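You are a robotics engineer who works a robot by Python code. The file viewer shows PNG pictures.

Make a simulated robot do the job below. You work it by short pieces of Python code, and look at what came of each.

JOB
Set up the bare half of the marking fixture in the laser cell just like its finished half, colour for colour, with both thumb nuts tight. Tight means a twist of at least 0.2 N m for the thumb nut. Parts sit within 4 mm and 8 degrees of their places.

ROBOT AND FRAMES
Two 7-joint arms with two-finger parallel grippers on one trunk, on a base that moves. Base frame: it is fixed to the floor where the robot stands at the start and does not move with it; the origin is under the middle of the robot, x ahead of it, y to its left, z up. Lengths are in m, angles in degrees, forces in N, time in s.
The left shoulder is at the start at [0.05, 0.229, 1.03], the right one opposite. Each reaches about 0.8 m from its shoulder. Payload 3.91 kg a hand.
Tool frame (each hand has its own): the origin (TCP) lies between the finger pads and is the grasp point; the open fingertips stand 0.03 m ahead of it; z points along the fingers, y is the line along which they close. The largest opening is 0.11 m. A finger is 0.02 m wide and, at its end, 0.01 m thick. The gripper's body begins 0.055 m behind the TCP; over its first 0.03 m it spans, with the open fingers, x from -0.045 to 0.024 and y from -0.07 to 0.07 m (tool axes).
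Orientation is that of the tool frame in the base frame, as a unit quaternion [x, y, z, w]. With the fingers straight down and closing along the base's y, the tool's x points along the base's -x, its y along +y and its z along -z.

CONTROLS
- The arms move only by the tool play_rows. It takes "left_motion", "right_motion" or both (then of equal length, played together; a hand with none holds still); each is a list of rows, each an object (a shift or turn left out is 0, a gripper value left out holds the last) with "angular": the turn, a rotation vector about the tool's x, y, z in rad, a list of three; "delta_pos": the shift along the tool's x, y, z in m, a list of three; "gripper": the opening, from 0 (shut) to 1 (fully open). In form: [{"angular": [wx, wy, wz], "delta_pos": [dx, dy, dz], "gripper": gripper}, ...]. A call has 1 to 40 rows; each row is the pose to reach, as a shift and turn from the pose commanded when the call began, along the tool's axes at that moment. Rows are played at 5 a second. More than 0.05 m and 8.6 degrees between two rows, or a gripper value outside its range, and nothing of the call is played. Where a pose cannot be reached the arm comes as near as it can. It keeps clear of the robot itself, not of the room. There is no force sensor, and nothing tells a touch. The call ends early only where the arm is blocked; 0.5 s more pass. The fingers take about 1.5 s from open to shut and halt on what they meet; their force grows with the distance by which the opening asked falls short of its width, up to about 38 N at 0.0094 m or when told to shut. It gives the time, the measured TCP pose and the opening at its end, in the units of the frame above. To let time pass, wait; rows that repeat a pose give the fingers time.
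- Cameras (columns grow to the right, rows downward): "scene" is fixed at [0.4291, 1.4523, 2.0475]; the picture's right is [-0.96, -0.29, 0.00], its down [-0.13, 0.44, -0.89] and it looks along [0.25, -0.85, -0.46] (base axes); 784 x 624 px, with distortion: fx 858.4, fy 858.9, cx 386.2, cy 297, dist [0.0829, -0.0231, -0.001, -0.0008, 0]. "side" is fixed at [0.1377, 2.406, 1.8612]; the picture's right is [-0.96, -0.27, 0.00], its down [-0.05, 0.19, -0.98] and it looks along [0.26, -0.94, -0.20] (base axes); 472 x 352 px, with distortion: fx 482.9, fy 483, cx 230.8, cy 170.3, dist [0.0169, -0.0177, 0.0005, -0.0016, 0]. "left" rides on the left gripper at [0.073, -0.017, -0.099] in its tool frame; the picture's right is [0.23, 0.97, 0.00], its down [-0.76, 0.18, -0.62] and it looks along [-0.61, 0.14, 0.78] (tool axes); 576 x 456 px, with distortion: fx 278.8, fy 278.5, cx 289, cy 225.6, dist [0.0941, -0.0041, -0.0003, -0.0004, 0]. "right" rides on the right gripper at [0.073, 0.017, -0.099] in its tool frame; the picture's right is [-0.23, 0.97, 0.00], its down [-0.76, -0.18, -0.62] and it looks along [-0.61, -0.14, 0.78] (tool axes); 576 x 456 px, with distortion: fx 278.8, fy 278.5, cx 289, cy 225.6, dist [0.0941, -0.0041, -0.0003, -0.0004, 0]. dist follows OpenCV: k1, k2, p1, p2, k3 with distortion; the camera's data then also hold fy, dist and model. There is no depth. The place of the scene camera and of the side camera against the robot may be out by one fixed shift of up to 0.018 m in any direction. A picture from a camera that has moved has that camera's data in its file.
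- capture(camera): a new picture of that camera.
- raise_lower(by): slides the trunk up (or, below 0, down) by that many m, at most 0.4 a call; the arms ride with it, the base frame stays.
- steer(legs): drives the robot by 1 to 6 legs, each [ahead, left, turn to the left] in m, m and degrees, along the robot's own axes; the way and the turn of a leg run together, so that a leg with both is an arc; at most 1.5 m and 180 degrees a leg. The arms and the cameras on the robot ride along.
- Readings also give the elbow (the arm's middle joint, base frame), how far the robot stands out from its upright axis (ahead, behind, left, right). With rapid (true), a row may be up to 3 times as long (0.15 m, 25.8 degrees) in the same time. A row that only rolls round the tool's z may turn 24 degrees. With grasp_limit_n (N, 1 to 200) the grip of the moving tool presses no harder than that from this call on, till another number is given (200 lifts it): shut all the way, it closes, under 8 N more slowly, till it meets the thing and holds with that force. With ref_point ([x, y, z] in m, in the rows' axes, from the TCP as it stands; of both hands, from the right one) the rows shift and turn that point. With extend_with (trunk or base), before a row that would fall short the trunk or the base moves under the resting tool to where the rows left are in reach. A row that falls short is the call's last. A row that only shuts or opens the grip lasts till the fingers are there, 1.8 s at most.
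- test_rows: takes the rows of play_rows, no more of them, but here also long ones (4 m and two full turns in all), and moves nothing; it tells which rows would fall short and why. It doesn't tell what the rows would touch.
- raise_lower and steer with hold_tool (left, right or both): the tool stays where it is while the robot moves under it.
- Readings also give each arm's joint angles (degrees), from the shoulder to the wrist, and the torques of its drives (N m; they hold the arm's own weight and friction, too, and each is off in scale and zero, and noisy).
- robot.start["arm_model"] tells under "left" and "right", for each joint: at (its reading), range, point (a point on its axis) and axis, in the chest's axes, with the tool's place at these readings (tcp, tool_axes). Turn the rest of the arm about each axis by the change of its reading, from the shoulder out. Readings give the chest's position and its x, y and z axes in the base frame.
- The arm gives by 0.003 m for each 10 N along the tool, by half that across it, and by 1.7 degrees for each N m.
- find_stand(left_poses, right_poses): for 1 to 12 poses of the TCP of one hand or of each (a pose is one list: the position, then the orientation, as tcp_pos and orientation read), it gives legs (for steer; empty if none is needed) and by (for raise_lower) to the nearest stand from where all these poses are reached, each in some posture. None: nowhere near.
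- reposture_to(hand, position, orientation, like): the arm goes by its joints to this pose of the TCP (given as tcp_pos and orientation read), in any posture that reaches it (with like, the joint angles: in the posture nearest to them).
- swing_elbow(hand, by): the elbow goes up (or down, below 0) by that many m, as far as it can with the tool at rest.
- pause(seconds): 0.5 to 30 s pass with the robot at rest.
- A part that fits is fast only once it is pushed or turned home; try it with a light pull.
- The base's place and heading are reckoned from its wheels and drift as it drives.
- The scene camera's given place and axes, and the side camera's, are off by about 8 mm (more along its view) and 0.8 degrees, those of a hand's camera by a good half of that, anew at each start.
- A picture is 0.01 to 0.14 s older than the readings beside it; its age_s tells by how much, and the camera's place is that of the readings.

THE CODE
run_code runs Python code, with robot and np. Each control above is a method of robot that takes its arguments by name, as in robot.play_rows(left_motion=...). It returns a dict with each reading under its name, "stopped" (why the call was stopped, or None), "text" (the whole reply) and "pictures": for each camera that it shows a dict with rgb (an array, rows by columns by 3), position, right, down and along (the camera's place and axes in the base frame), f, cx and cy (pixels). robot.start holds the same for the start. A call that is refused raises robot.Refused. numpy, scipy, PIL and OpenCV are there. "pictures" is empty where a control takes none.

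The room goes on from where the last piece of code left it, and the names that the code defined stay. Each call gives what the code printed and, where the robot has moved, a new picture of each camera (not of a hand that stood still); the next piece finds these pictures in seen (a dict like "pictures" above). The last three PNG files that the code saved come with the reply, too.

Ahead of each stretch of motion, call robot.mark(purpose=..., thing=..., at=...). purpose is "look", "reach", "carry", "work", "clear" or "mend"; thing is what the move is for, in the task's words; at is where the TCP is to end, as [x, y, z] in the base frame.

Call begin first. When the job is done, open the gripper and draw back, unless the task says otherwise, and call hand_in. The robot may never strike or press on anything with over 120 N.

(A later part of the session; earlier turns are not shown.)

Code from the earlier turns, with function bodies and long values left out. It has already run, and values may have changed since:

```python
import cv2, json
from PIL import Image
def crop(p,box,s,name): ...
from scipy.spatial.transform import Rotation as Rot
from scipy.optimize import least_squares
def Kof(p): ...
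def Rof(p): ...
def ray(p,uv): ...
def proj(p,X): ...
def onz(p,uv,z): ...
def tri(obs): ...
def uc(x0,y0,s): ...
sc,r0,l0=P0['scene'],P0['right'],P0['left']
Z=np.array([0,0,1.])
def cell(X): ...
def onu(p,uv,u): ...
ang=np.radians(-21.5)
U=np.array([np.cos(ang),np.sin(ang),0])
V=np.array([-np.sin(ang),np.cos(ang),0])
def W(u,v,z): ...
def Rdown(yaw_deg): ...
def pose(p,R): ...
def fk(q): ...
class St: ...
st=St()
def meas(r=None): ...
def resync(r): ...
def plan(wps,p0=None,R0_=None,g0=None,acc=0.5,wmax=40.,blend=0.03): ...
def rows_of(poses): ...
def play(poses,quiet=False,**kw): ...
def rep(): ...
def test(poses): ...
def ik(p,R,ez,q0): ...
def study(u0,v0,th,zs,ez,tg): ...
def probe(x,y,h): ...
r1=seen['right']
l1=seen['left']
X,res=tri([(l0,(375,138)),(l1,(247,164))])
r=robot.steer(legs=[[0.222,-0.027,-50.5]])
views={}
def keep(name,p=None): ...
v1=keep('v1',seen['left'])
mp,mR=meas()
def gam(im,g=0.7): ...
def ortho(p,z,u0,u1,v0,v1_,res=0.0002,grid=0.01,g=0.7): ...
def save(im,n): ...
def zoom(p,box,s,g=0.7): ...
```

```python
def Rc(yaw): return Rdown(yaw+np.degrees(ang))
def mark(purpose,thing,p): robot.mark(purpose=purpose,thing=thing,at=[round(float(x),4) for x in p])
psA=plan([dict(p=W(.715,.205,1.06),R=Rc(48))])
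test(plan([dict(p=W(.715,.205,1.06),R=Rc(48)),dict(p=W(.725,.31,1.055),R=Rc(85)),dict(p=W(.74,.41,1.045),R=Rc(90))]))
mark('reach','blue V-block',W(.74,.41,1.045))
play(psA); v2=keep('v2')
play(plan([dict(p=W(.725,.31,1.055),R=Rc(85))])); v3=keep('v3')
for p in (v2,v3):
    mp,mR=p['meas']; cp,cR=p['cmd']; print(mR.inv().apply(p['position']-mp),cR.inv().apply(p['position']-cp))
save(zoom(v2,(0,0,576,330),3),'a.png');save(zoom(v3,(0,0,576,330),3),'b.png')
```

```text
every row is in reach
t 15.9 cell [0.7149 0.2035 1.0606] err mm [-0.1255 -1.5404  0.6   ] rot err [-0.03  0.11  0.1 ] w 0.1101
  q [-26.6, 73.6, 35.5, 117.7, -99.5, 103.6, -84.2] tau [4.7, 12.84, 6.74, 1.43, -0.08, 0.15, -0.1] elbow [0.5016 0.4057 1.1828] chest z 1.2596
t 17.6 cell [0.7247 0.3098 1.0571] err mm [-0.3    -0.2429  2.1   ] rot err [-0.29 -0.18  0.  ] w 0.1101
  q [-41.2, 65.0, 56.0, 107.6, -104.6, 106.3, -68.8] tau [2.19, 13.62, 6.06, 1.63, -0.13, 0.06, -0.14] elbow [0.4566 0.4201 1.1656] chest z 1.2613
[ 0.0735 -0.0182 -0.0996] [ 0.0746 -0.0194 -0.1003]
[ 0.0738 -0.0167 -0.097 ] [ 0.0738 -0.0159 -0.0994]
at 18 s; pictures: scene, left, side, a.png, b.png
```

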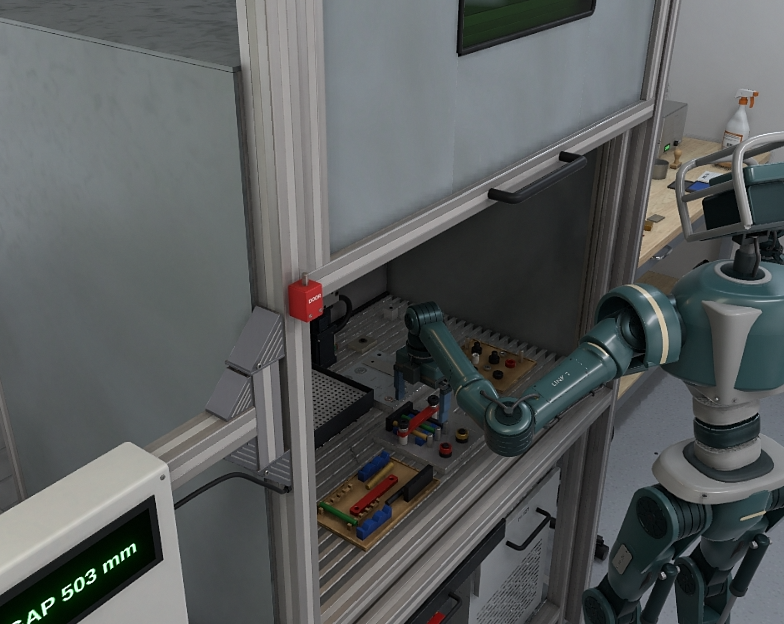

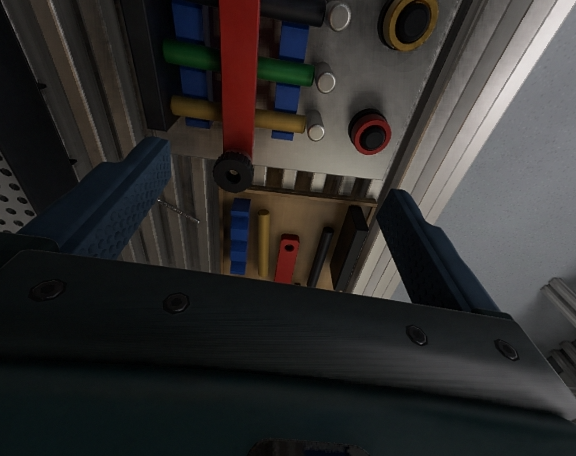

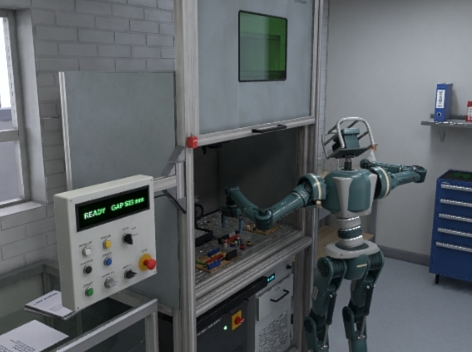

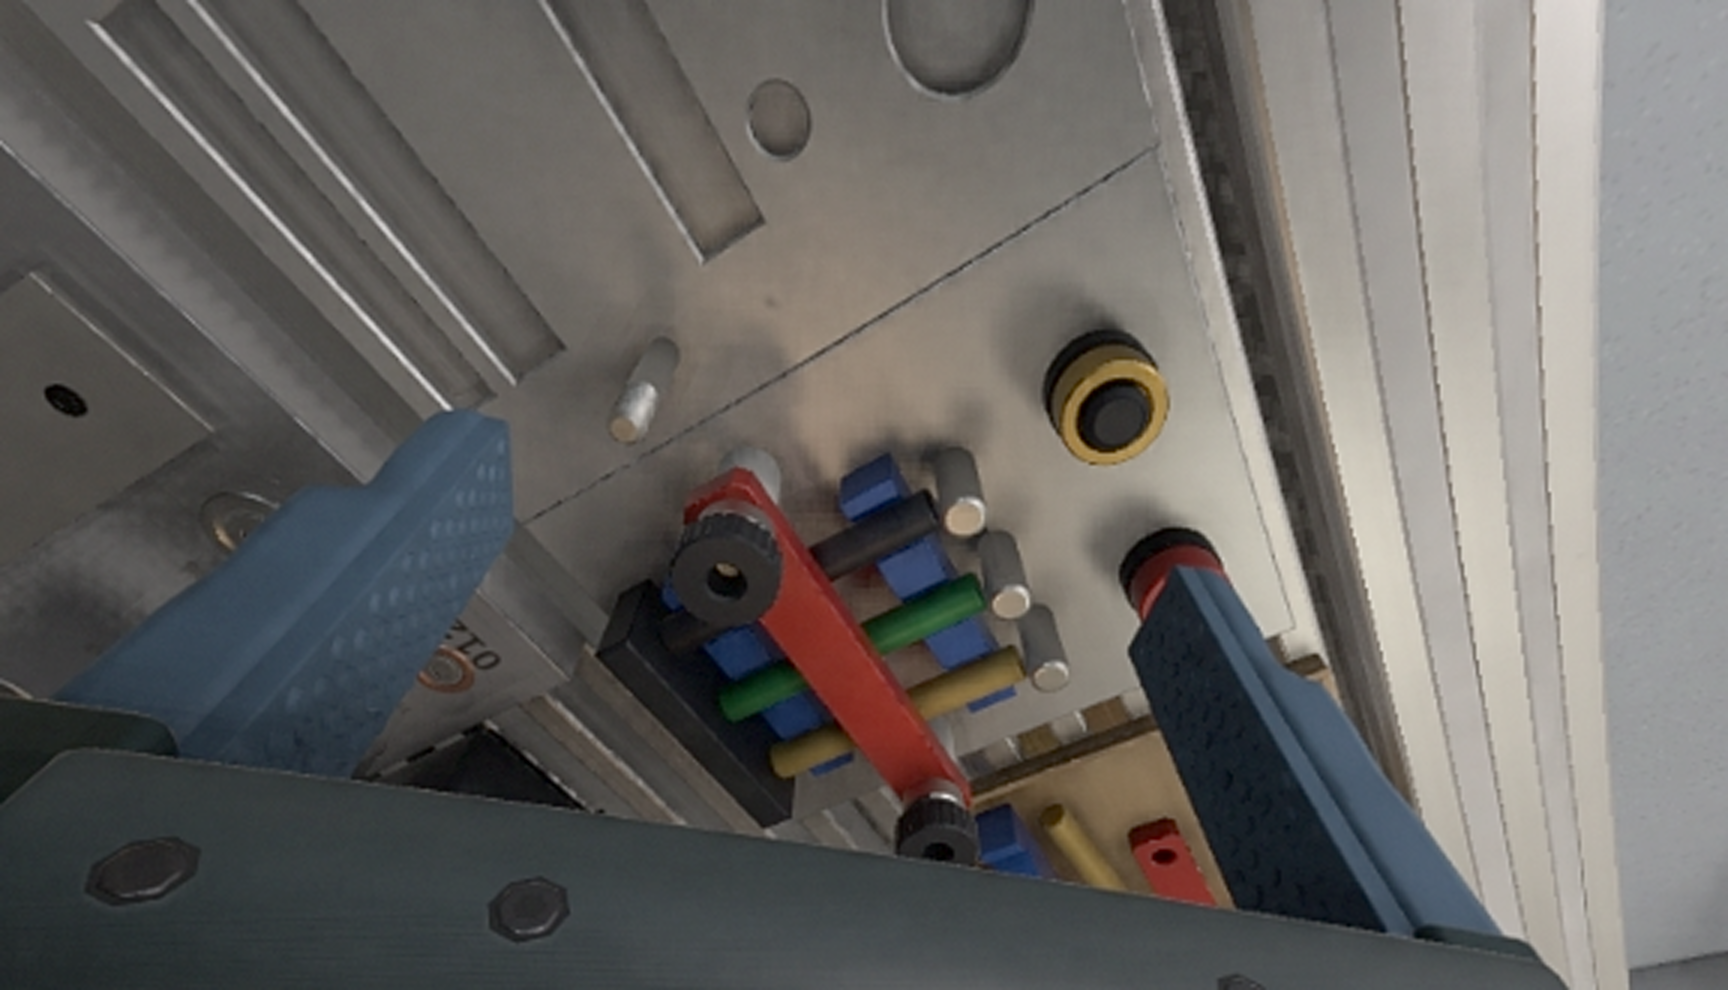

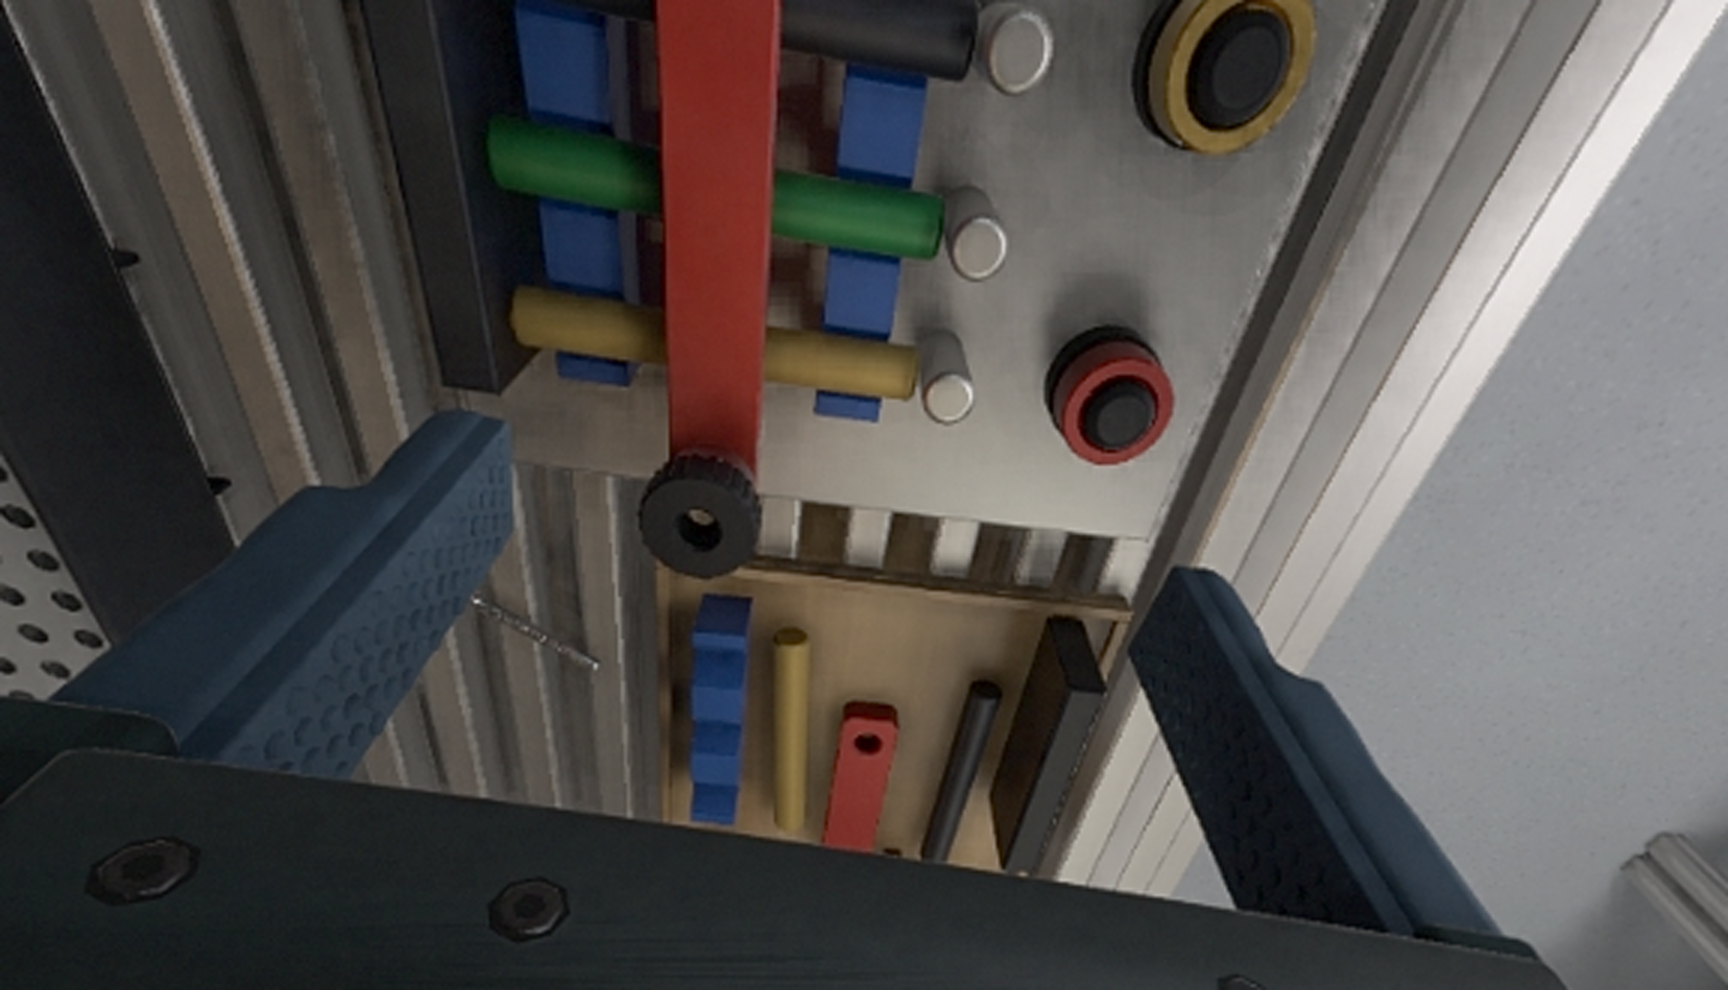

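```python
mark('reach','blue V-block',W(.735,.435,1.03))
play(plan([dict(p=W(.735,.435,1.03),R=Rc(90))])); v4=keep('v4')
save(zoom(v4,(0,0,576,330),3),'a.png')
save(ortho(v4,.93,.60,.80,.33,.65,0.0002),'b.png')
```

```text
t 19.3 cell [0.7352 0.4351 1.0308] err mm [0.183  0.1223 0.8   ] rot err [-0.16  0.03 -0.1 ] w 0.1101
  q [-43.6, 62.1, 62.2, 86.6, -111.1, 102.8, -89.0] tau [0.55, 13.95, 6.49, 2.01, -0.06, -0.07, -0.16] elbow [0.4407 0.4224 1.157 ] chest z 1.2613
at 19 s; pictures: scene, left, side, a.png, b.png
```

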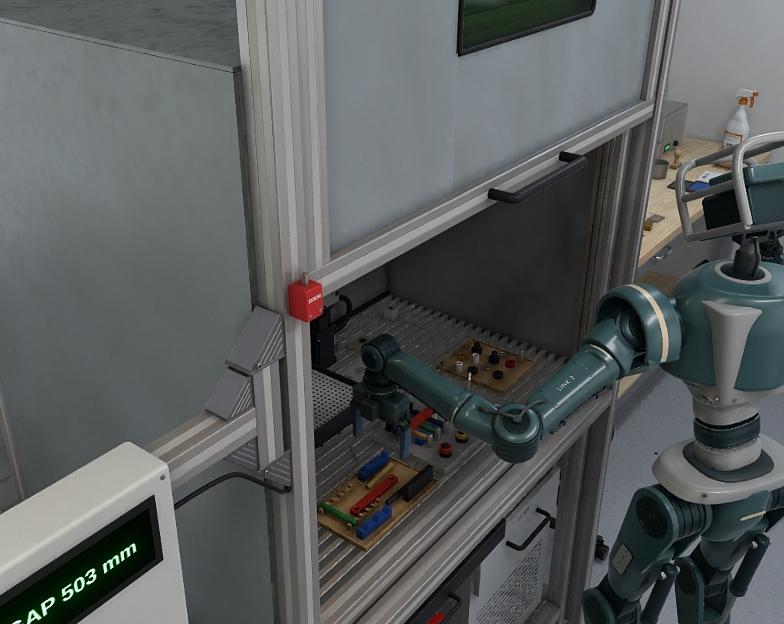

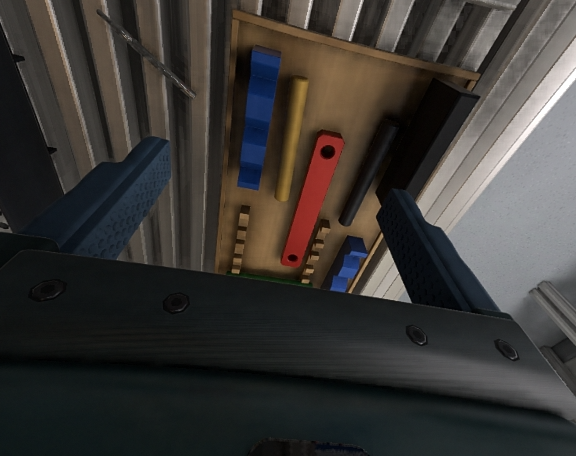

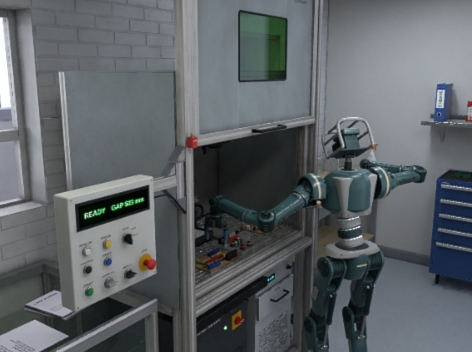

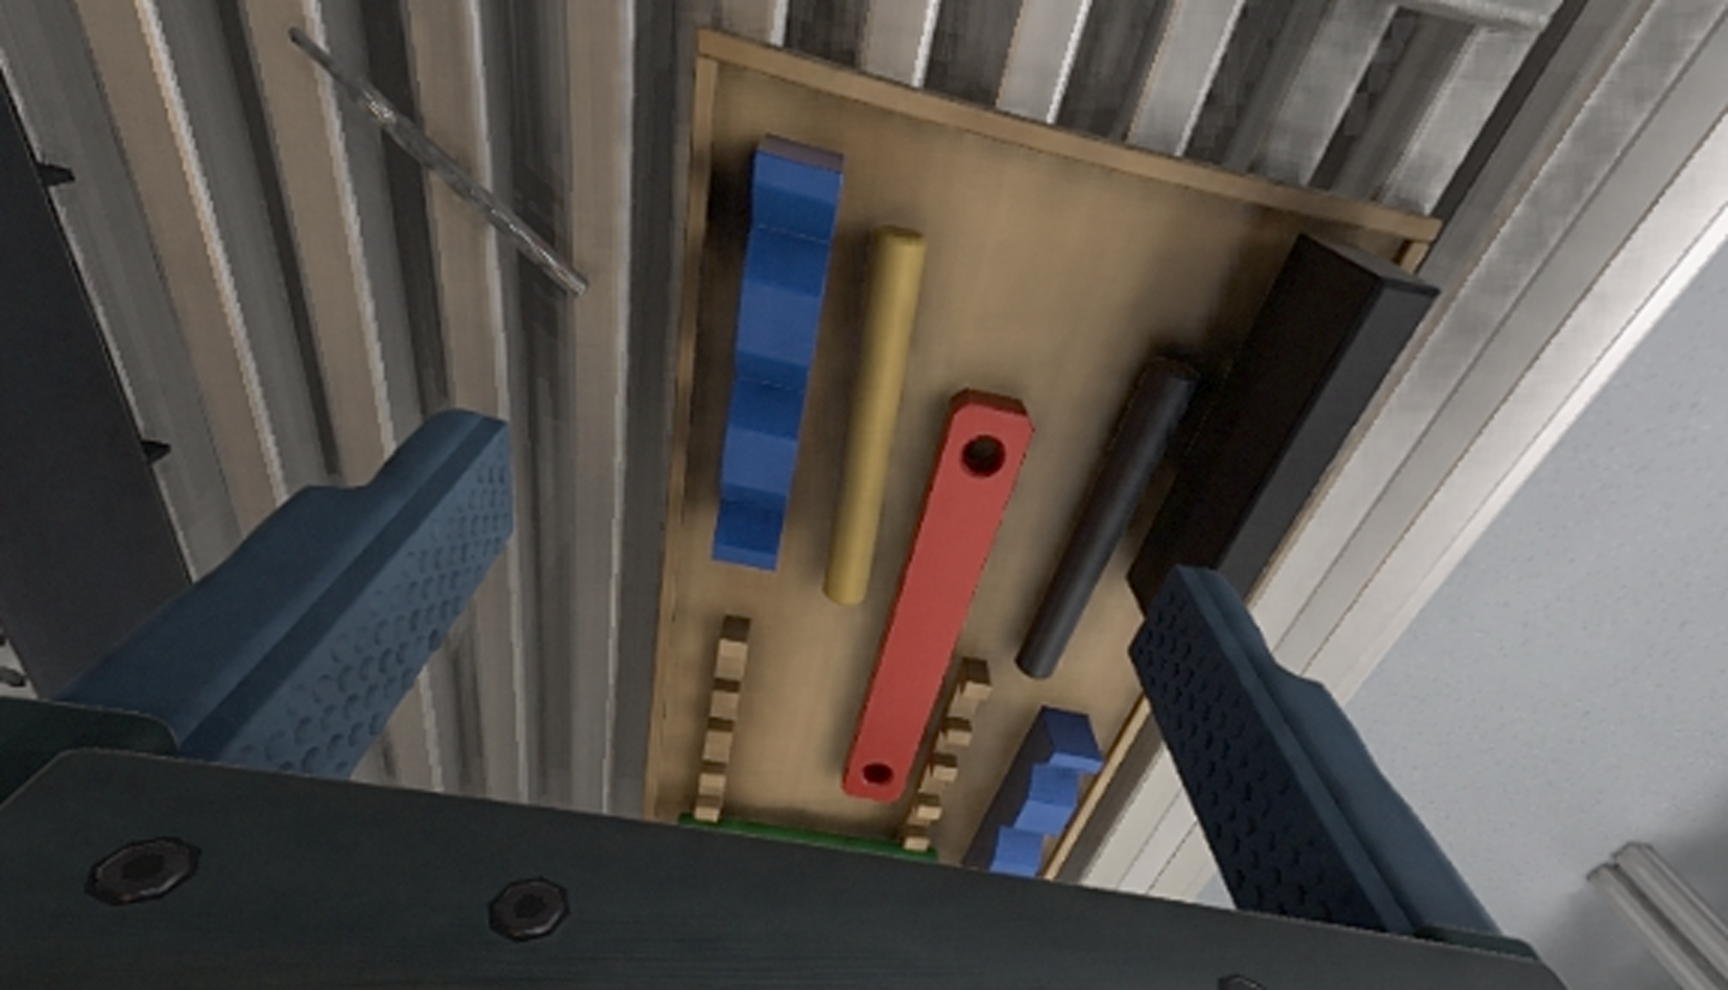

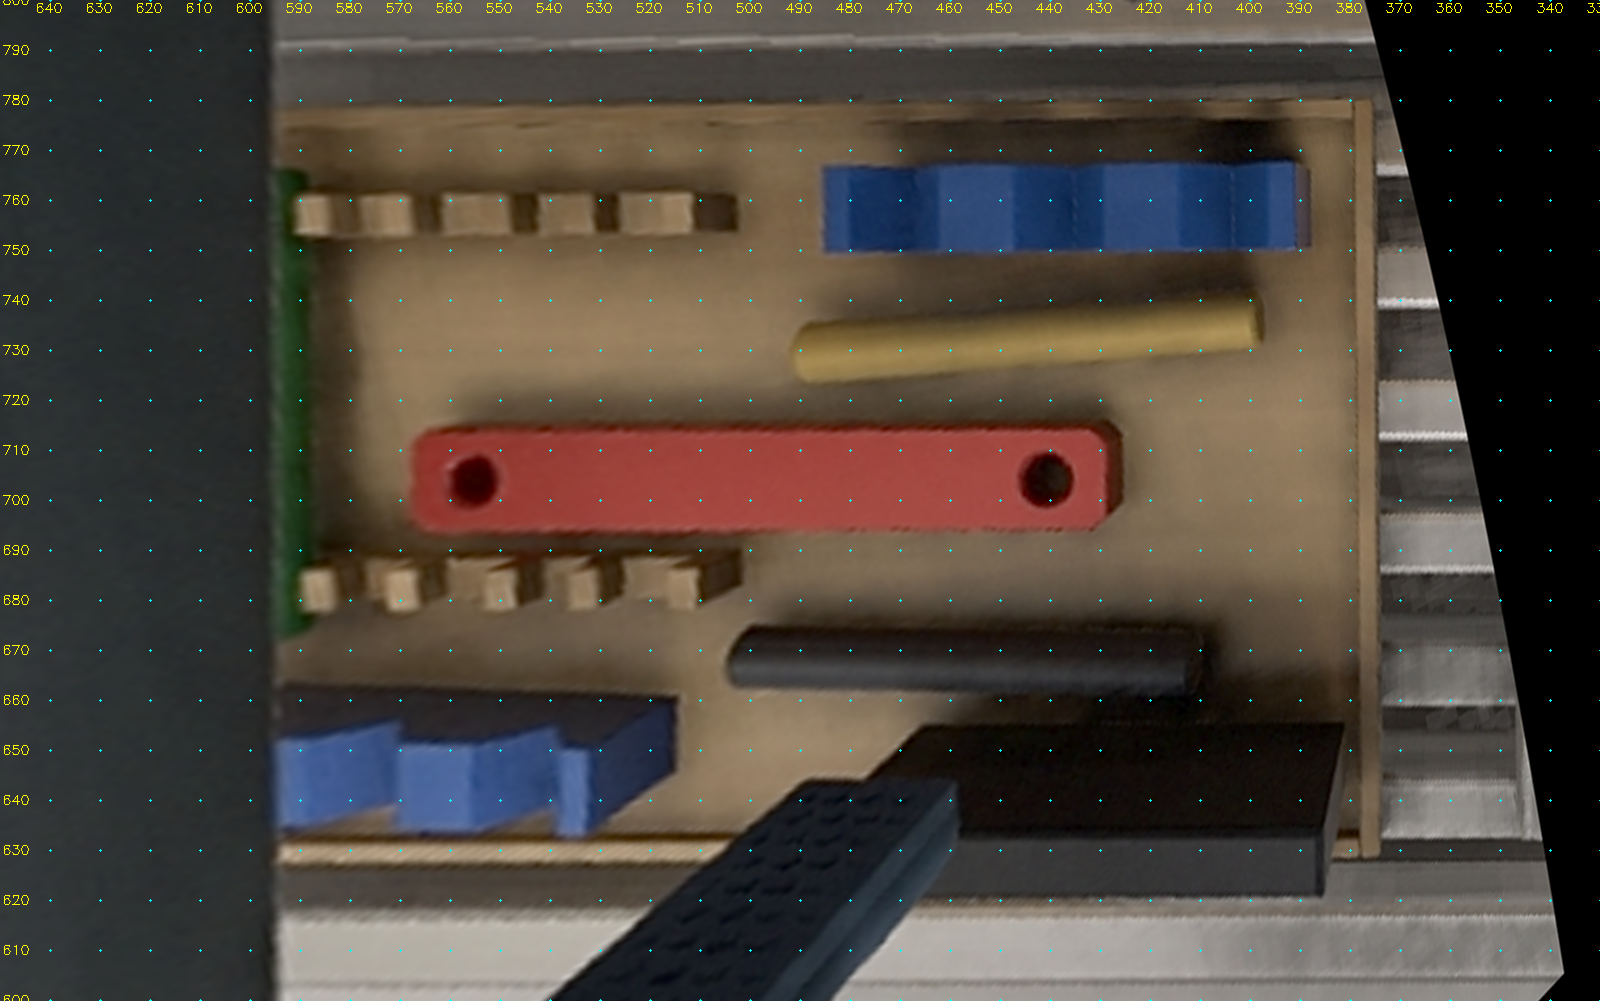

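```python
CW=np.array([U,V,Z])  # base -> cell
RN=np.array([[0.2289,-0.7606,-0.6075],[0.9734,0.1789,0.1429],[0,-0.6241,0.7813]]);u_,s_,v_=np.linalg.svd(RN);RN=u_@v_
TN=np.array([0.0735,-0.0172,-0.0990])
KK=Kof(v1);DD=np.array(v1['dist'])
def pj(c):
    x=c[...,0]/c[...,2];y=c[...,1]/c[...,2];r2=x*x+y*y;k1,k2,p1,p2,_=DD;f=1+k1*r2+k2*r2*r2
    return np.stack([KK[0,0]*(x*f+2*p1*x*y+p2*(r2+2*x*x))+KK[0,2],KK[1,1]*(y*f+p1*(r2+2*y*y)+2*p2*x*y)+KK[1,2]],-1)
def prior(p):
    Rp=Rof(p)@RN.T; tp=p['position']-Rp@TN
    Rm=Rot.concatenate([Rot.from_matrix(Rp),p['meas'][1],p['cmd'][1]]).mean().as_matrix()
    t=(tp+p['meas'][0]+p['cmd'][0])/3
    return CW@Rm,CW@t
for n,p in views.items():
    Rp=Rof(p)@RN.T; tp=p['position']-Rp@TN
    print(n,'pic-cmd',(CW@(tp-p['cmd'][0])*1e3).round(1),np.degrees(CW@(Rot.from_matrix(Rp)*p['cmd'][1].inv()).as_rotvec()).round(2),'meas-cmd',(CW@(p['meas'][0]-p['cmd'][0])*1e3).round(1),np.degrees(CW@(p['meas'][1]*p['cmd'][1].inv()).as_rotvec()).round(2))
z4=uc(100,0,4);z3=uc(0,0,3)
OB={'v1':{k:z4(*x) for k,x in dict(divF=(978,188),divB=(757,968),FL=(1752,352),gold=(1172,442),red=(1504,507),P1=(1097,676),P2=(1238,700),P3=(1376,723),stud=(735,879),nutR=(909,928),VfLF=(719,602),VfLB=(705,675),VbLF=(674,821),VbLB=(666,877),FeRB=(322,882),hL=(665,530),speck=(774,650),rc=(797,1122)).items()},
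'v2':{k:z3(*x) for k,x in dict(divF=(1157,146),divB=(522,522),FL=(1294,629),gold=(1117,418),P1=(964,517),P2=(1010,601),P3=(1050,675),stud=(624,429),nutR=(726,579),nutL=(939,851),VfLF=(765,219),VfLB=(704,264),VbLF=(567,349),VbLB=(513,387),FeRB=(88,22),hL=(779,118),speck=(770,301),rc=(444,669),bh=(1163,856)).items()},
'v3':{k:z3(*x) for k,x in dict(FL=(1146,539),gold=(1243,66),red=(1121,416),P1=(1020,51),P2=(979,247),P3=(948,397),nutL=(700,528),bh=(868,742),trFR=(1133,600),V1a=(693,628),V1b=(745,631),V1c=(691,820),V1d=(732,824),Fa=(1071,690),Fb=(1105,691),Fc=(1049,617),drill=(598,666)).items()},
'v4':{k:z3(*x) for k,x in dict(bh=(983,455),trFR=(1441,220),V1a=(755,149),V1b=(840,172),V1c=(712,558),V1d=(775,570),Fa=(1388,276),Fb=(1439,291),Fc=(1298,233),drill=(584,291)).items()}}
FING=[((.01,-.055,.03),z3(505,421)),((-.01,-.055,.03),z3(514,530)),((.01,.055,.03),z3(1176,566)),((-.01,.055,.03),z3(1128,652))]
for X,uv in FING: print(pj((np.array(X)-TN)@RN),uv)
def BA(OB,usef=False,sp=0.0005,sr=0.12):
    vn=list(OB);names=sorted({k for o in OB.values() for k in o});pr=[prior(views[n]) for n in vn]
    X0=np.array([cell(tri([(views[n],OB[n][k]) for n in vn if k in OB[n]])[0]) for k in names])
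    def un(x): return x[:6],x[6:6+6*len(vn)].reshape(-1,6),x[6+6*len(vn):].reshape(-1,3)
    def f(x,det=False):
        m,dv,X=un(x);Rm=RN@Rot.from_rotvec(m[:3]).as_matrix();tm=TN+m[3:];out=[];D={}
        for i,n in enumerate(vn):
            Rt=Rot.from_rotvec(dv[i,:3]).as_matrix()@pr[i][0];tt=pr[i][1]+dv[i,3:]
            idx=[names.index(k) for k in OB[n]]
            e=pj((X[idx]-tt-Rt@tm)@(Rt@Rm))-np.array(list(OB[n].values()));out.append(e.ravel()/0.4);D[n]=dict(zip(OB[n],e.round(1).tolist()))
        if usef: out.append((pj((np.array([a for a,b in FING])-tm)@Rm)-np.array([b for a,b in FING])).ravel()/1.0)
        out+= [m[:3]/np.radians(.5),m[3:]/.004,(dv[:,:3]/np.radians(sr)).ravel(),(dv[:,3:]/sp).ravel()]
        return D if det else np.concatenate(out)
    s=least_squares(f,np.r_[np.zeros(6+6*len(vn)),X0.ravel()],x_scale=1e-3,loss='soft_l1',f_scale=2)
    m,dv,X=un(s.x);C=np.linalg.inv(s.jac.T@s.jac)
    print('mount deg',np.degrees(m[:3]).round(2),'mm',(m[3:]*1e3).round(2),'sd',np.degrees(np.sqrt(np.diag(C)[:3])).round(2),(np.sqrt(np.diag(C)[3:6])*1e3).round(2),'cost',s.cost)
    for i,n in enumerate(vn): print(n,np.degrees(dv[i,:3]).round(2),(dv[i,3:]*1e3).round(2))
    return m,dict(zip(vn,dv)),dict(zip(names,X)),f(s.x,True)
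m,dv,PX,D=BA(OB)
for k,x in PX.items(): print(k,(x*1e3).round(1))
print(D)
m,dv,PX,D=BA(OB,True)
Rm=RN@Rot.from_rotvec(m[:3]).as_matrix()
for X,uv in FING: print(pj((np.array(X)-TN-m[3:])@Rm),uv)
```

```text
v1 pic-cmd [-0.7 -1.3  0.2] [ 0. -0.  0.] meas-cmd [0. 0. 0.] [0. 0. 0.]
v2 pic-cmd [ 0.6 -2.5  1. ] [-0.18  0.1   0.07] meas-cmd [-0.1 -1.5  0.6] [-0.07  0.09  0.1 ]
v3 pic-cmd [-1.  -0.5  0.1] [-0.17 -0.19 -0.01] meas-cmd [-0.3 -0.2  2.1] [-0.21 -0.28  0.  ]
v4 pic-cmd [-0.3  0.3  0. ] [-0.13 -0.08 -0.19] meas-cmd [0.2 0.1 0.8] [-0.16 -0.03 -0.1 ]
[179.7899 142.7766] (168.0, 140.0)
[180.5326 179.548 ] (171.0, 176.33333333333334)
[394.2933 189.1715] (391.6666666666667, 188.33333333333334)
[377.9419 218.4976] (375.6666666666667, 217.0)
mount deg [-0.25  0.43  0.14] mm [-1.28  1.95  0.  ] sd [0.22 0.25 0.29] [1.08 1.69 4.  ] cost 18.34882983129794
v1 [ 0.02  0.02 -0.04] [ 0.03 -0.07  0.23]
v2 [ 0.03 -0.01  0.02] [-0.07  0.13 -0.19]
v3 [-0.    0.04  0.06] [ 0.01 -0.03  0.25]
v4 [-0.   -0.05 -0.04] [ 0.03 -0.04 -0.29]
FL [633.1 346.8 935.7]
Fa [651.1 382.2 966.3]
Fb [639.9 382.9 964.4]
Fc [650.6 383.1 927.4]
FeRB [817.3  79.9 936.4]
P1 [704.4 243.  966. ]
P2 [704.1 273.3 965.2]
P3 [703.8 303.8 964.6]
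V1a [763.2 390.3 946.6]
V1b [747.6 390.3 945.1]
V1c [761.8 476.  947.8]
V1d [746.4 475.2 948.8]
VbLB [798.2 168.2 934.1]
VbLF [778.1 167.  936.5]
VfLB [735.7 167.1 937.2]
VfLF [717.9 166.4 936.4]
bh [701.8 440.2 935.2]
divB [823.3 198.6 936. ]
divF [634.7 196.8 936.4]
drill [798.8 429.6 922.1]
gold [661.9 240.4 958.1]
hL [704.9 152.3 936.3]
nutL [755.5 330.6 990.9]
nutR [755.8 216.3 993. ]
rc [871.6 222.4 948.7]
red [661.1 305.  958.5]
speck [726.3 181.3 936.9]
stud [757.3 179.1 984.4]
trFR [622.4 375.6 924.3]
{'v1': {'divF': [0.2, 0.1], 'divB': [-0.2, -0.2], 'FL': [0.5, 0.2], 'gold': [0.0, 0.2], 'red': [-0.2, -0.0], 'P1': [0.1, -0.2], 'P2': [-0.3, -0.3], 'P3': [-0.2, -0.1], 'stud': [0.2, 0.1], 'nutR': [0.1, 0.1], 'VfLF': [-0.3, -0.1], 'VfLB': [0.1, 0.1], 'VbLF': [0.0, 0.0], 'VbLB': [0.0, 0.0], 'FeRB': [-0.2, -0.0], 'hL': [-0.2, -0.1], 'speck': [0.1, 0.1], 'rc': [0.3, 0.2]}, 'v2': {'divF': [-0.1, -0.2], 'divB': [0.0, 0.2], 'FL': [-0.4, -0.3], 'gold': [-0.0, -0.3], 'P1': [0.2, 0.3], 'P2': [0.1, 0.4], 'P3': [0.1, 0.2], 'stud': [-0.0, -0.1], 'nutR': [-0.0, -0.1], 'nutL': [-0.1, -0.0], 'VfLF': [0.1, 0.2], 'VfLB': [-0.0, -0.1], 'VbLF': [-0.0, -0.0], 'VbLB': [-0.0, -0.0], 'FeRB': [0.0, 0.1], 'hL': [0.0, 0.1], 'speck': [-0.0, -0.1], 'rc': [-0.0, -0.3], 'bh': [0.1, 0.1]}, 'v3': {'FL': [0.1, -0.3], 'gold': [0.1, 0.1], 'red': [0.1, 0.2], 'P1': [-0.2, -0.2], 'P2': [-0.0, -0.0], 'P3': [-0.0, 0.0], 'nutL': [0.1, 0.0], 'bh': [0.1, -0.1], 'trFR': [1.2, 0.7], 'V1a': [-0.3, -0.0], 'V1b': [-0.1, -0.0], 'V1c': [0.0, 0.0], 'V1d': [0.5, 0.1], 'Fa': [-0.3, -0.2], 'Fb': [0.0, 0.0], 'Fc': [-0.5, -0.3], 'drill': [-0.2, -0.0]}, 'v4': {'bh': [-0.1, -0.0], 'trFR': [-0.5, -0.4], 'V1a': [0.1, 0.0], 'V1b': [0.0, 0.0], 'V1c': [-0.0, -0.0], 'V1d': [-0.3, -0.1], 'Fa': [0.2, 0.1], 'Fb': [-0.0, -0.0], 'Fc':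 [0.3, 0.2], 'drill': [0.1, 0.0]}}
mount deg [-0.23  0.5   0.05] mm [-1.97  2.11  3.68] sd [0.21 0.22 0.19] [0.61 0.72 0.66] cost 21.555993149326817
v1 [ 0.04  0.03 -0.02] [-0.11  0.12  0.23]
v2 [ 0.03 -0.01  0.03] [-0.04  0.09 -0.2 ]
v3 [-0.01  0.02  0.06] [ 0.14 -0.15  0.28]
v4 [-0.   -0.05 -0.03] [ 0.01 -0.06 -0.31]
[169.0545 139.1524] (168.0, 140.0)
[170.652  177.5851] (171.0, 176.33333333333334)
[391.5104 187.7696] (391.6666666666667, 188.33333333333334)
[374.8067 217.8522] (375.6666666666667, 217.0)
at 19 s; pictures: none, as the robot has not moved
```

```python
MR=RN@Rot.from_rotvec(m[:3]).as_matrix(); MT=TN+m[3:]
def setcal(p,d=None):
    Rt,tt=prior(p)
    if d is not None: Rt=Rot.from_rotvec(d[:3]).as_matrix()@Rt; tt=tt+d[3:]
    p['Rt'],p['tt']=Rt,tt; p['Rc']=Rt@MR; p['tc']=tt+Rt@MT; return p
for n in views: setcal(views[n],dv[n])
def P(p,X): return pj((np.asarray(X,float)-p['tc'])@p['Rc'])
def rayc(p,uv):
    n=cv2.undistortPointsIter(np.array([[uv]],float),KK,DD,None,None,(3,100,1e-9))[0,0]
    d=p['Rc']@np.array([n[0],n[1],1]); return p['tc'],d/np.linalg.norm(d)
def atz(p,uv,z):
    o,d=rayc(p,uv); return o+d*(z-o[2])/d[2]
def tric(obs):
    A=np.zeros((3,3));b=np.zeros(3);rs=[rayc(p,uv) for p,uv in obs]
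    for o,d in rs:
        M=np.eye(3)-np.outer(d,d);A+=M;b+=M@o
    X=np.linalg.solve(A,b); return X,np.array([np.linalg.norm(np.cross(X-o,d)) for o,d in rs])
def orth(p,z,u0,u1,v0,v1_,res=0.15,grid=5,g=0.7,curves=(),lab=10):
    """all in mm"""
    us=np.arange(u1,u0,-res);vs=np.arange(v1_,v0,-res)
    X=np.stack(np.broadcast_arrays(us[:,None],vs[None,:],z),-1)/1e3
    uv=P(p,X).astype(np.float32)
    im=cv2.remap(gam(p['rgb'],g),uv[...,0],uv[...,1],cv2.INTER_CUBIC)
    if grid:
        for uu in np.arange(np.ceil(u0/grid)*grid,u1,grid):
            yy=int(round((u1-uu)/res))
            if uu%lab==0: cv2.putText(im,f'{uu:.0f}',(2,yy+4),0,.42,(255,255,0),1)
            for vv in np.arange(np.ceil(v0/grid)*grid,v1_,grid): cv2.circle(im,(int(round((v1_-vv)/res)),yy),1 if (uu%lab==0 and vv%lab==0) else 0,(0,255,255),-1)
        for vv in np.arange(np.ceil(v0/lab)*lab,v1_,lab): cv2.putText(im,f'{vv:.0f}',(int((v1_-vv)/res)-13,12),0,.42,(255,255,0),1)
    for C in curves:
        C=np.asarray(C,float)*1e3;o=p['tc']*1e3; Q=o+(C-o)*((z-o[2])/(C[:,2]-o[2]))[:,None]
        for q in Q: cv2.circle(im,(int(round((v1_-q[1])/res)),int(round((u1-q[0])/res))),1,(255,0,255),-1)
    return im
def keep(name,p=None):
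    p=dict(p or robot.capture(camera='left')['pictures']['left'])
    p['cmd']=(st.p.copy(),st.R); p['meas']=meas(); p['w']=st.last['left_width']; p['q']=st.last['left_joint angles']; views[name]=setcal(p); return p
for k,x in PX.items(): print(k,(x*1e3).round(1),end='; ')
save(orth(v1,932.7,625,830,35,205,0.15),'a.png')
save(orth(v2,932.7,625,830,70,205,0.15),'b.png')
```

```text
FL [633.  347.  932.3]; Fa [650.8 382.6 962.5]; Fb [639.7 383.3 960.6]; Fc [650.3 383.5 923.5]; FeRB [817.7  80.8 932.9]; P1 [704.5 243.4 962.6]; P2 [704.1 273.7 961.8]; P3 [703.8 304.2 961.2]; V1a [763.  391.  942.8]; V1b [747.4 390.9 941.3]; V1c [761.5 476.7 943.9]; V1d [746.  475.8 945. ]; VbLB [798.3 168.9 930.7]; VbLF [778.2 167.7 933.1]; VfLB [735.9 167.7 933.9]; VfLF [718.1 167.  933.1]; bh [701.5 440.7 931.4]; divB [823.3 199.3 932.5]; divF [635.  197.1 933.1]; drill [798.5 430.3 918.2]; gold [662.1 240.8 954.7]; hL [705.2 152.8 933. ]; nutL [755.4 331.1 987.3]; nutR [755.8 216.8 989.6]; rc [871.6 223.2 945.2]; red [661.1 305.3 955.1]; speck [726.5 181.9 933.6]; stud [757.4 179.7 981.1]; trFR [622.2 375.9 920.4];
at 19 s; pictures: a.png, b.png
```

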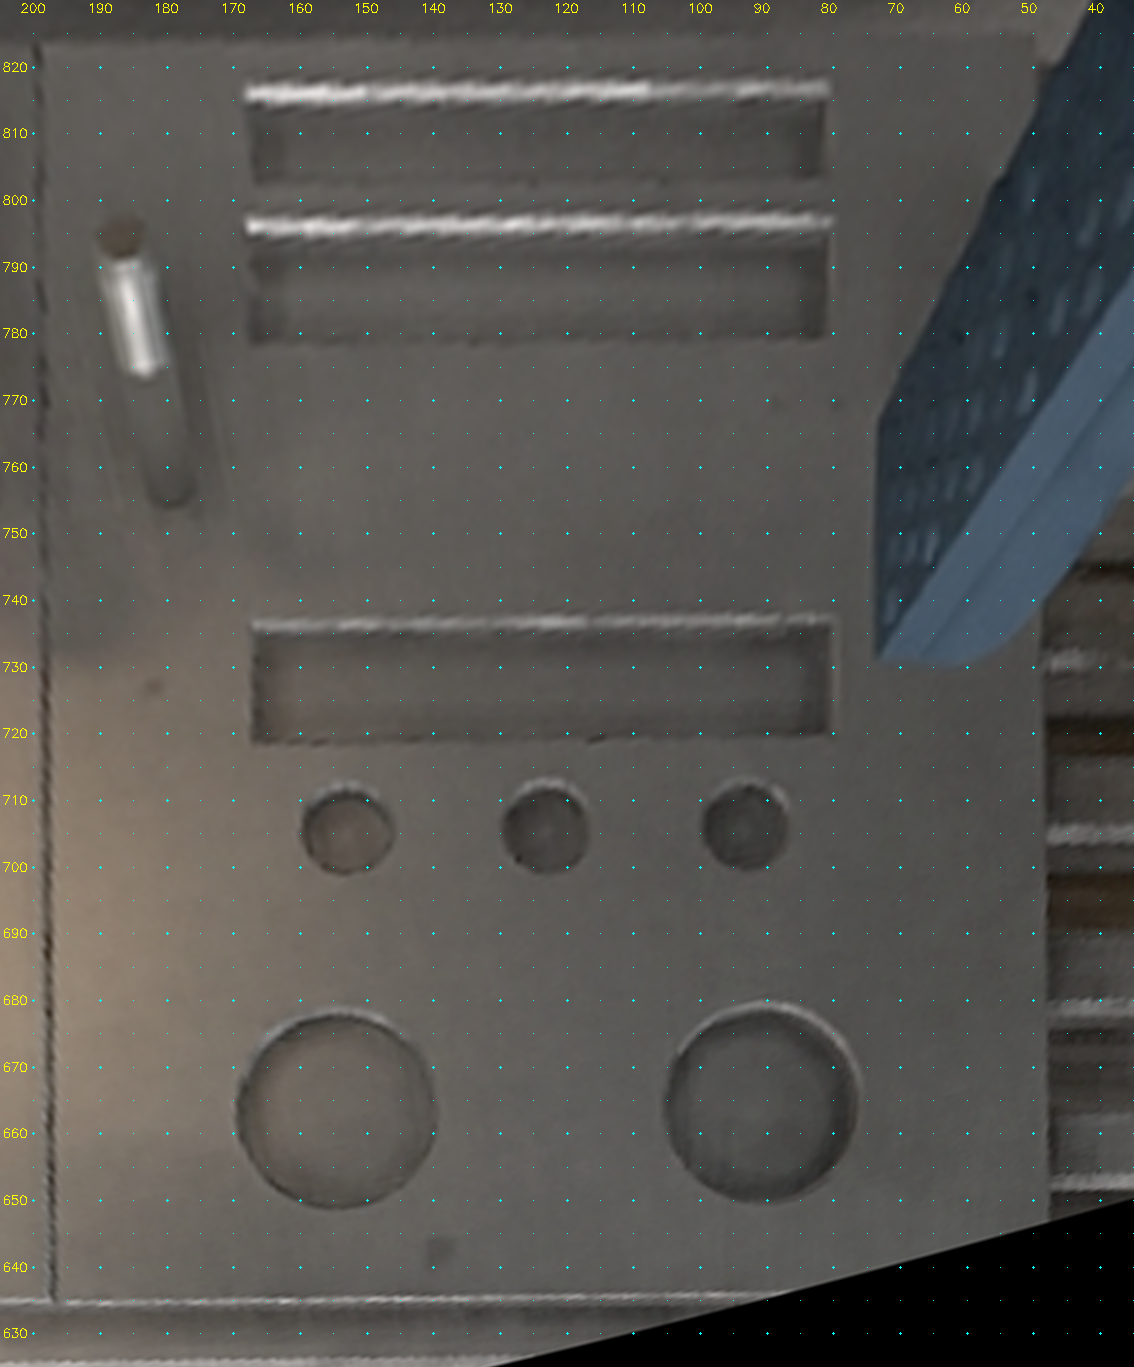

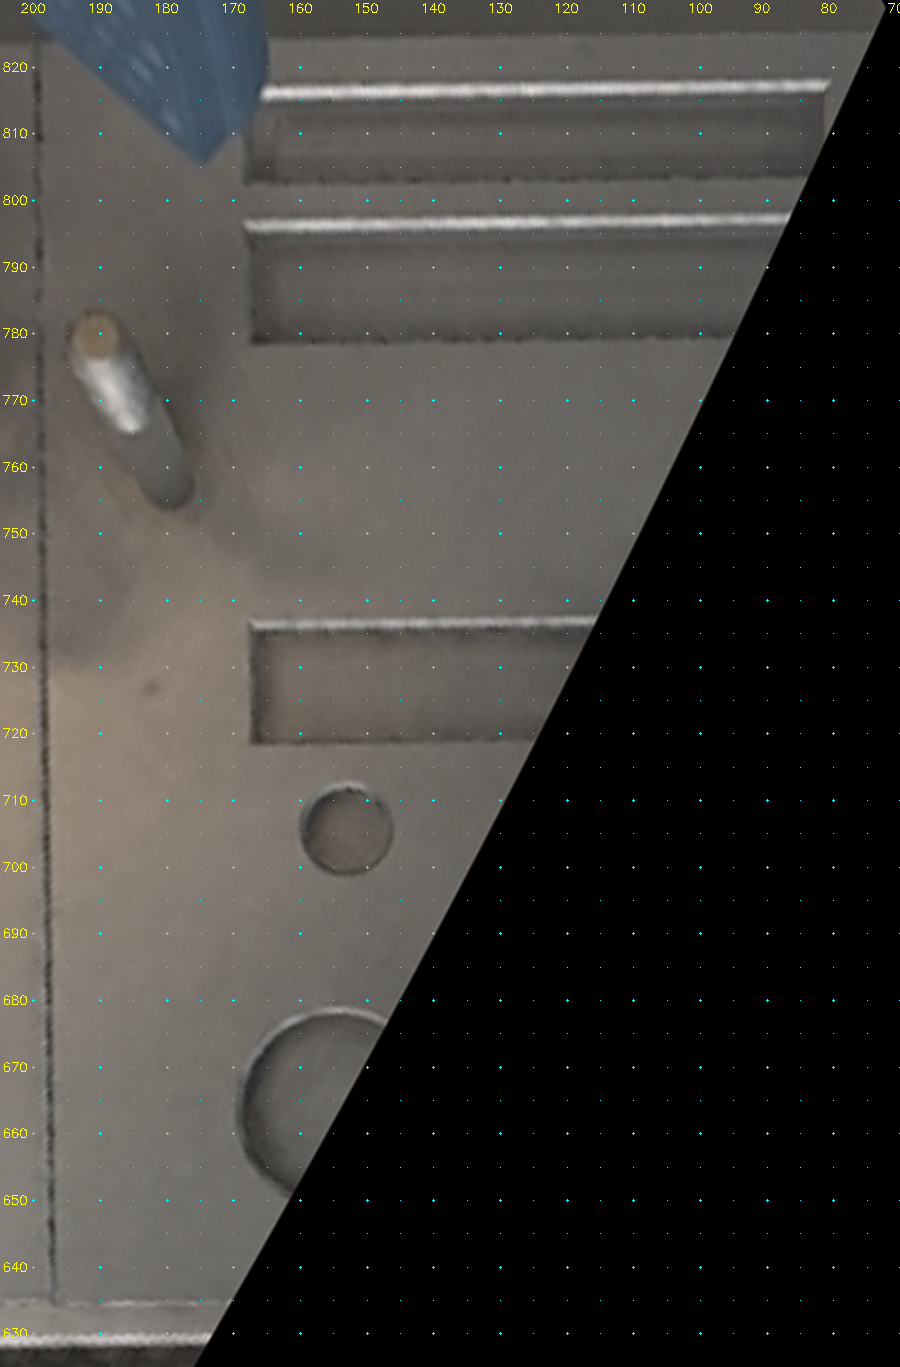

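```python
ang=np.radians(-20.83)
U=np.array([np.cos(ang),np.sin(ang),0]);V=np.array([-np.sin(ang),np.cos(ang),0]);CW=np.array([U,V,Z])
m,dv,PX,D=BA(OB,True)
MR=RN@Rot.from_rotvec(m[:3]).as_matrix(); MT=TN+m[3:]
for n in views: setcal(views[n],dv[n])
for k,x in PX.items(): print(k,(x*1e3).round(1),end='; ')
def zm(p,box,s,g=0.6,curves=(),tick=10):
    im=zoom(p,box,s,g).copy()
    for x in range(-(-box[0]//tick)*tick,box[2],tick):
        X=int((x-box[0]+.5)*s-.5); cv2.line(im,(X,0),(X,6),(255,255,0),1); cv2.putText(im,str(x),(X-12,18),0,.38,(255,255,0),1)
    for y in range(-(-box[1]//tick)*tick,box[3],tick):
        Y=int((y-box[1]+.5)*s-.5); cv2.line(im,(0,Y),(6,Y),(255,255,0),1); cv2.putText(im,str(y),(8,Y+4),0,.38,(255,255,0),1)
    for C in curves:
        for q in P(p,C): cv2.circle(im,(int(round((q[0]-box[0]+.5)*s-.5)),int(round((q[1]-box[1]+.5)*s-.5))),1,(255,0,255),-1)
    return im
save(zm(v1,(300,140,480,280),8),'a.png')
save(zm(v2,(190,100,370,290),7),'b.png')
save(zm(v3,(220,190,380,295),8),'c.png')
```

```text
mount deg [-0.23  0.5   0.05] mm [-1.97  2.11  3.68] sd [0.21 0.22 0.19] [0.61 0.72 0.66] cost 21.55598916747718
v1 [ 0.04  0.03 -0.02] [-0.11  0.12  0.23]
v2 [ 0.03 -0.01  0.03] [-0.04  0.09 -0.2 ]
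v3 [-0.01  0.02  0.06] [ 0.14 -0.15  0.28]
v4 [-0.   -0.05 -0.03] [ 0.01 -0.06 -0.31]
FL [637.  339.6 932.3]; Fa [655.2 375.  962.5]; Fb [644.1 375.8 960.6]; Fc [654.8 375.9 923.5]; FeRB [818.6  71.2 932.9]; P1 [707.3 235.1 962.6]; P2 [707.3 265.4 961.8]; P3 [707.3 295.9 961.2]; V1a [767.5 382.  942.8]; V1b [751.9 382.1 941.3]; V1c [767.  467.8 943.9]; V1d [751.5 467.1 945. ]; VbLB [800.2 159.6 930.7]; VbLF [780.1 158.6 933.1]; VfLB [737.8 159.1 933.9]; VfLF [720.  158.6 933.1]; bh [706.6 432.5 931.4]; divB [825.6 189.7 932.5]; divF [637.3 189.6 933.1]; drill [803.5 421.  918.2]; gold [664.9 233.  954.7]; hL [706.9 144.5 933. ]; nutL [759.2 322.2 987.3]; nutR [758.3 208.  989.6]; rc [874.2 213.  945.2]; red [664.6 297.5 955.1]; speck [728.6 173.4 933.6]; stud [759.4 170.8 981.1]; trFR [626.5 368.6 920.4];
at 19 s; pictures: a.png, b.png, c.png
```

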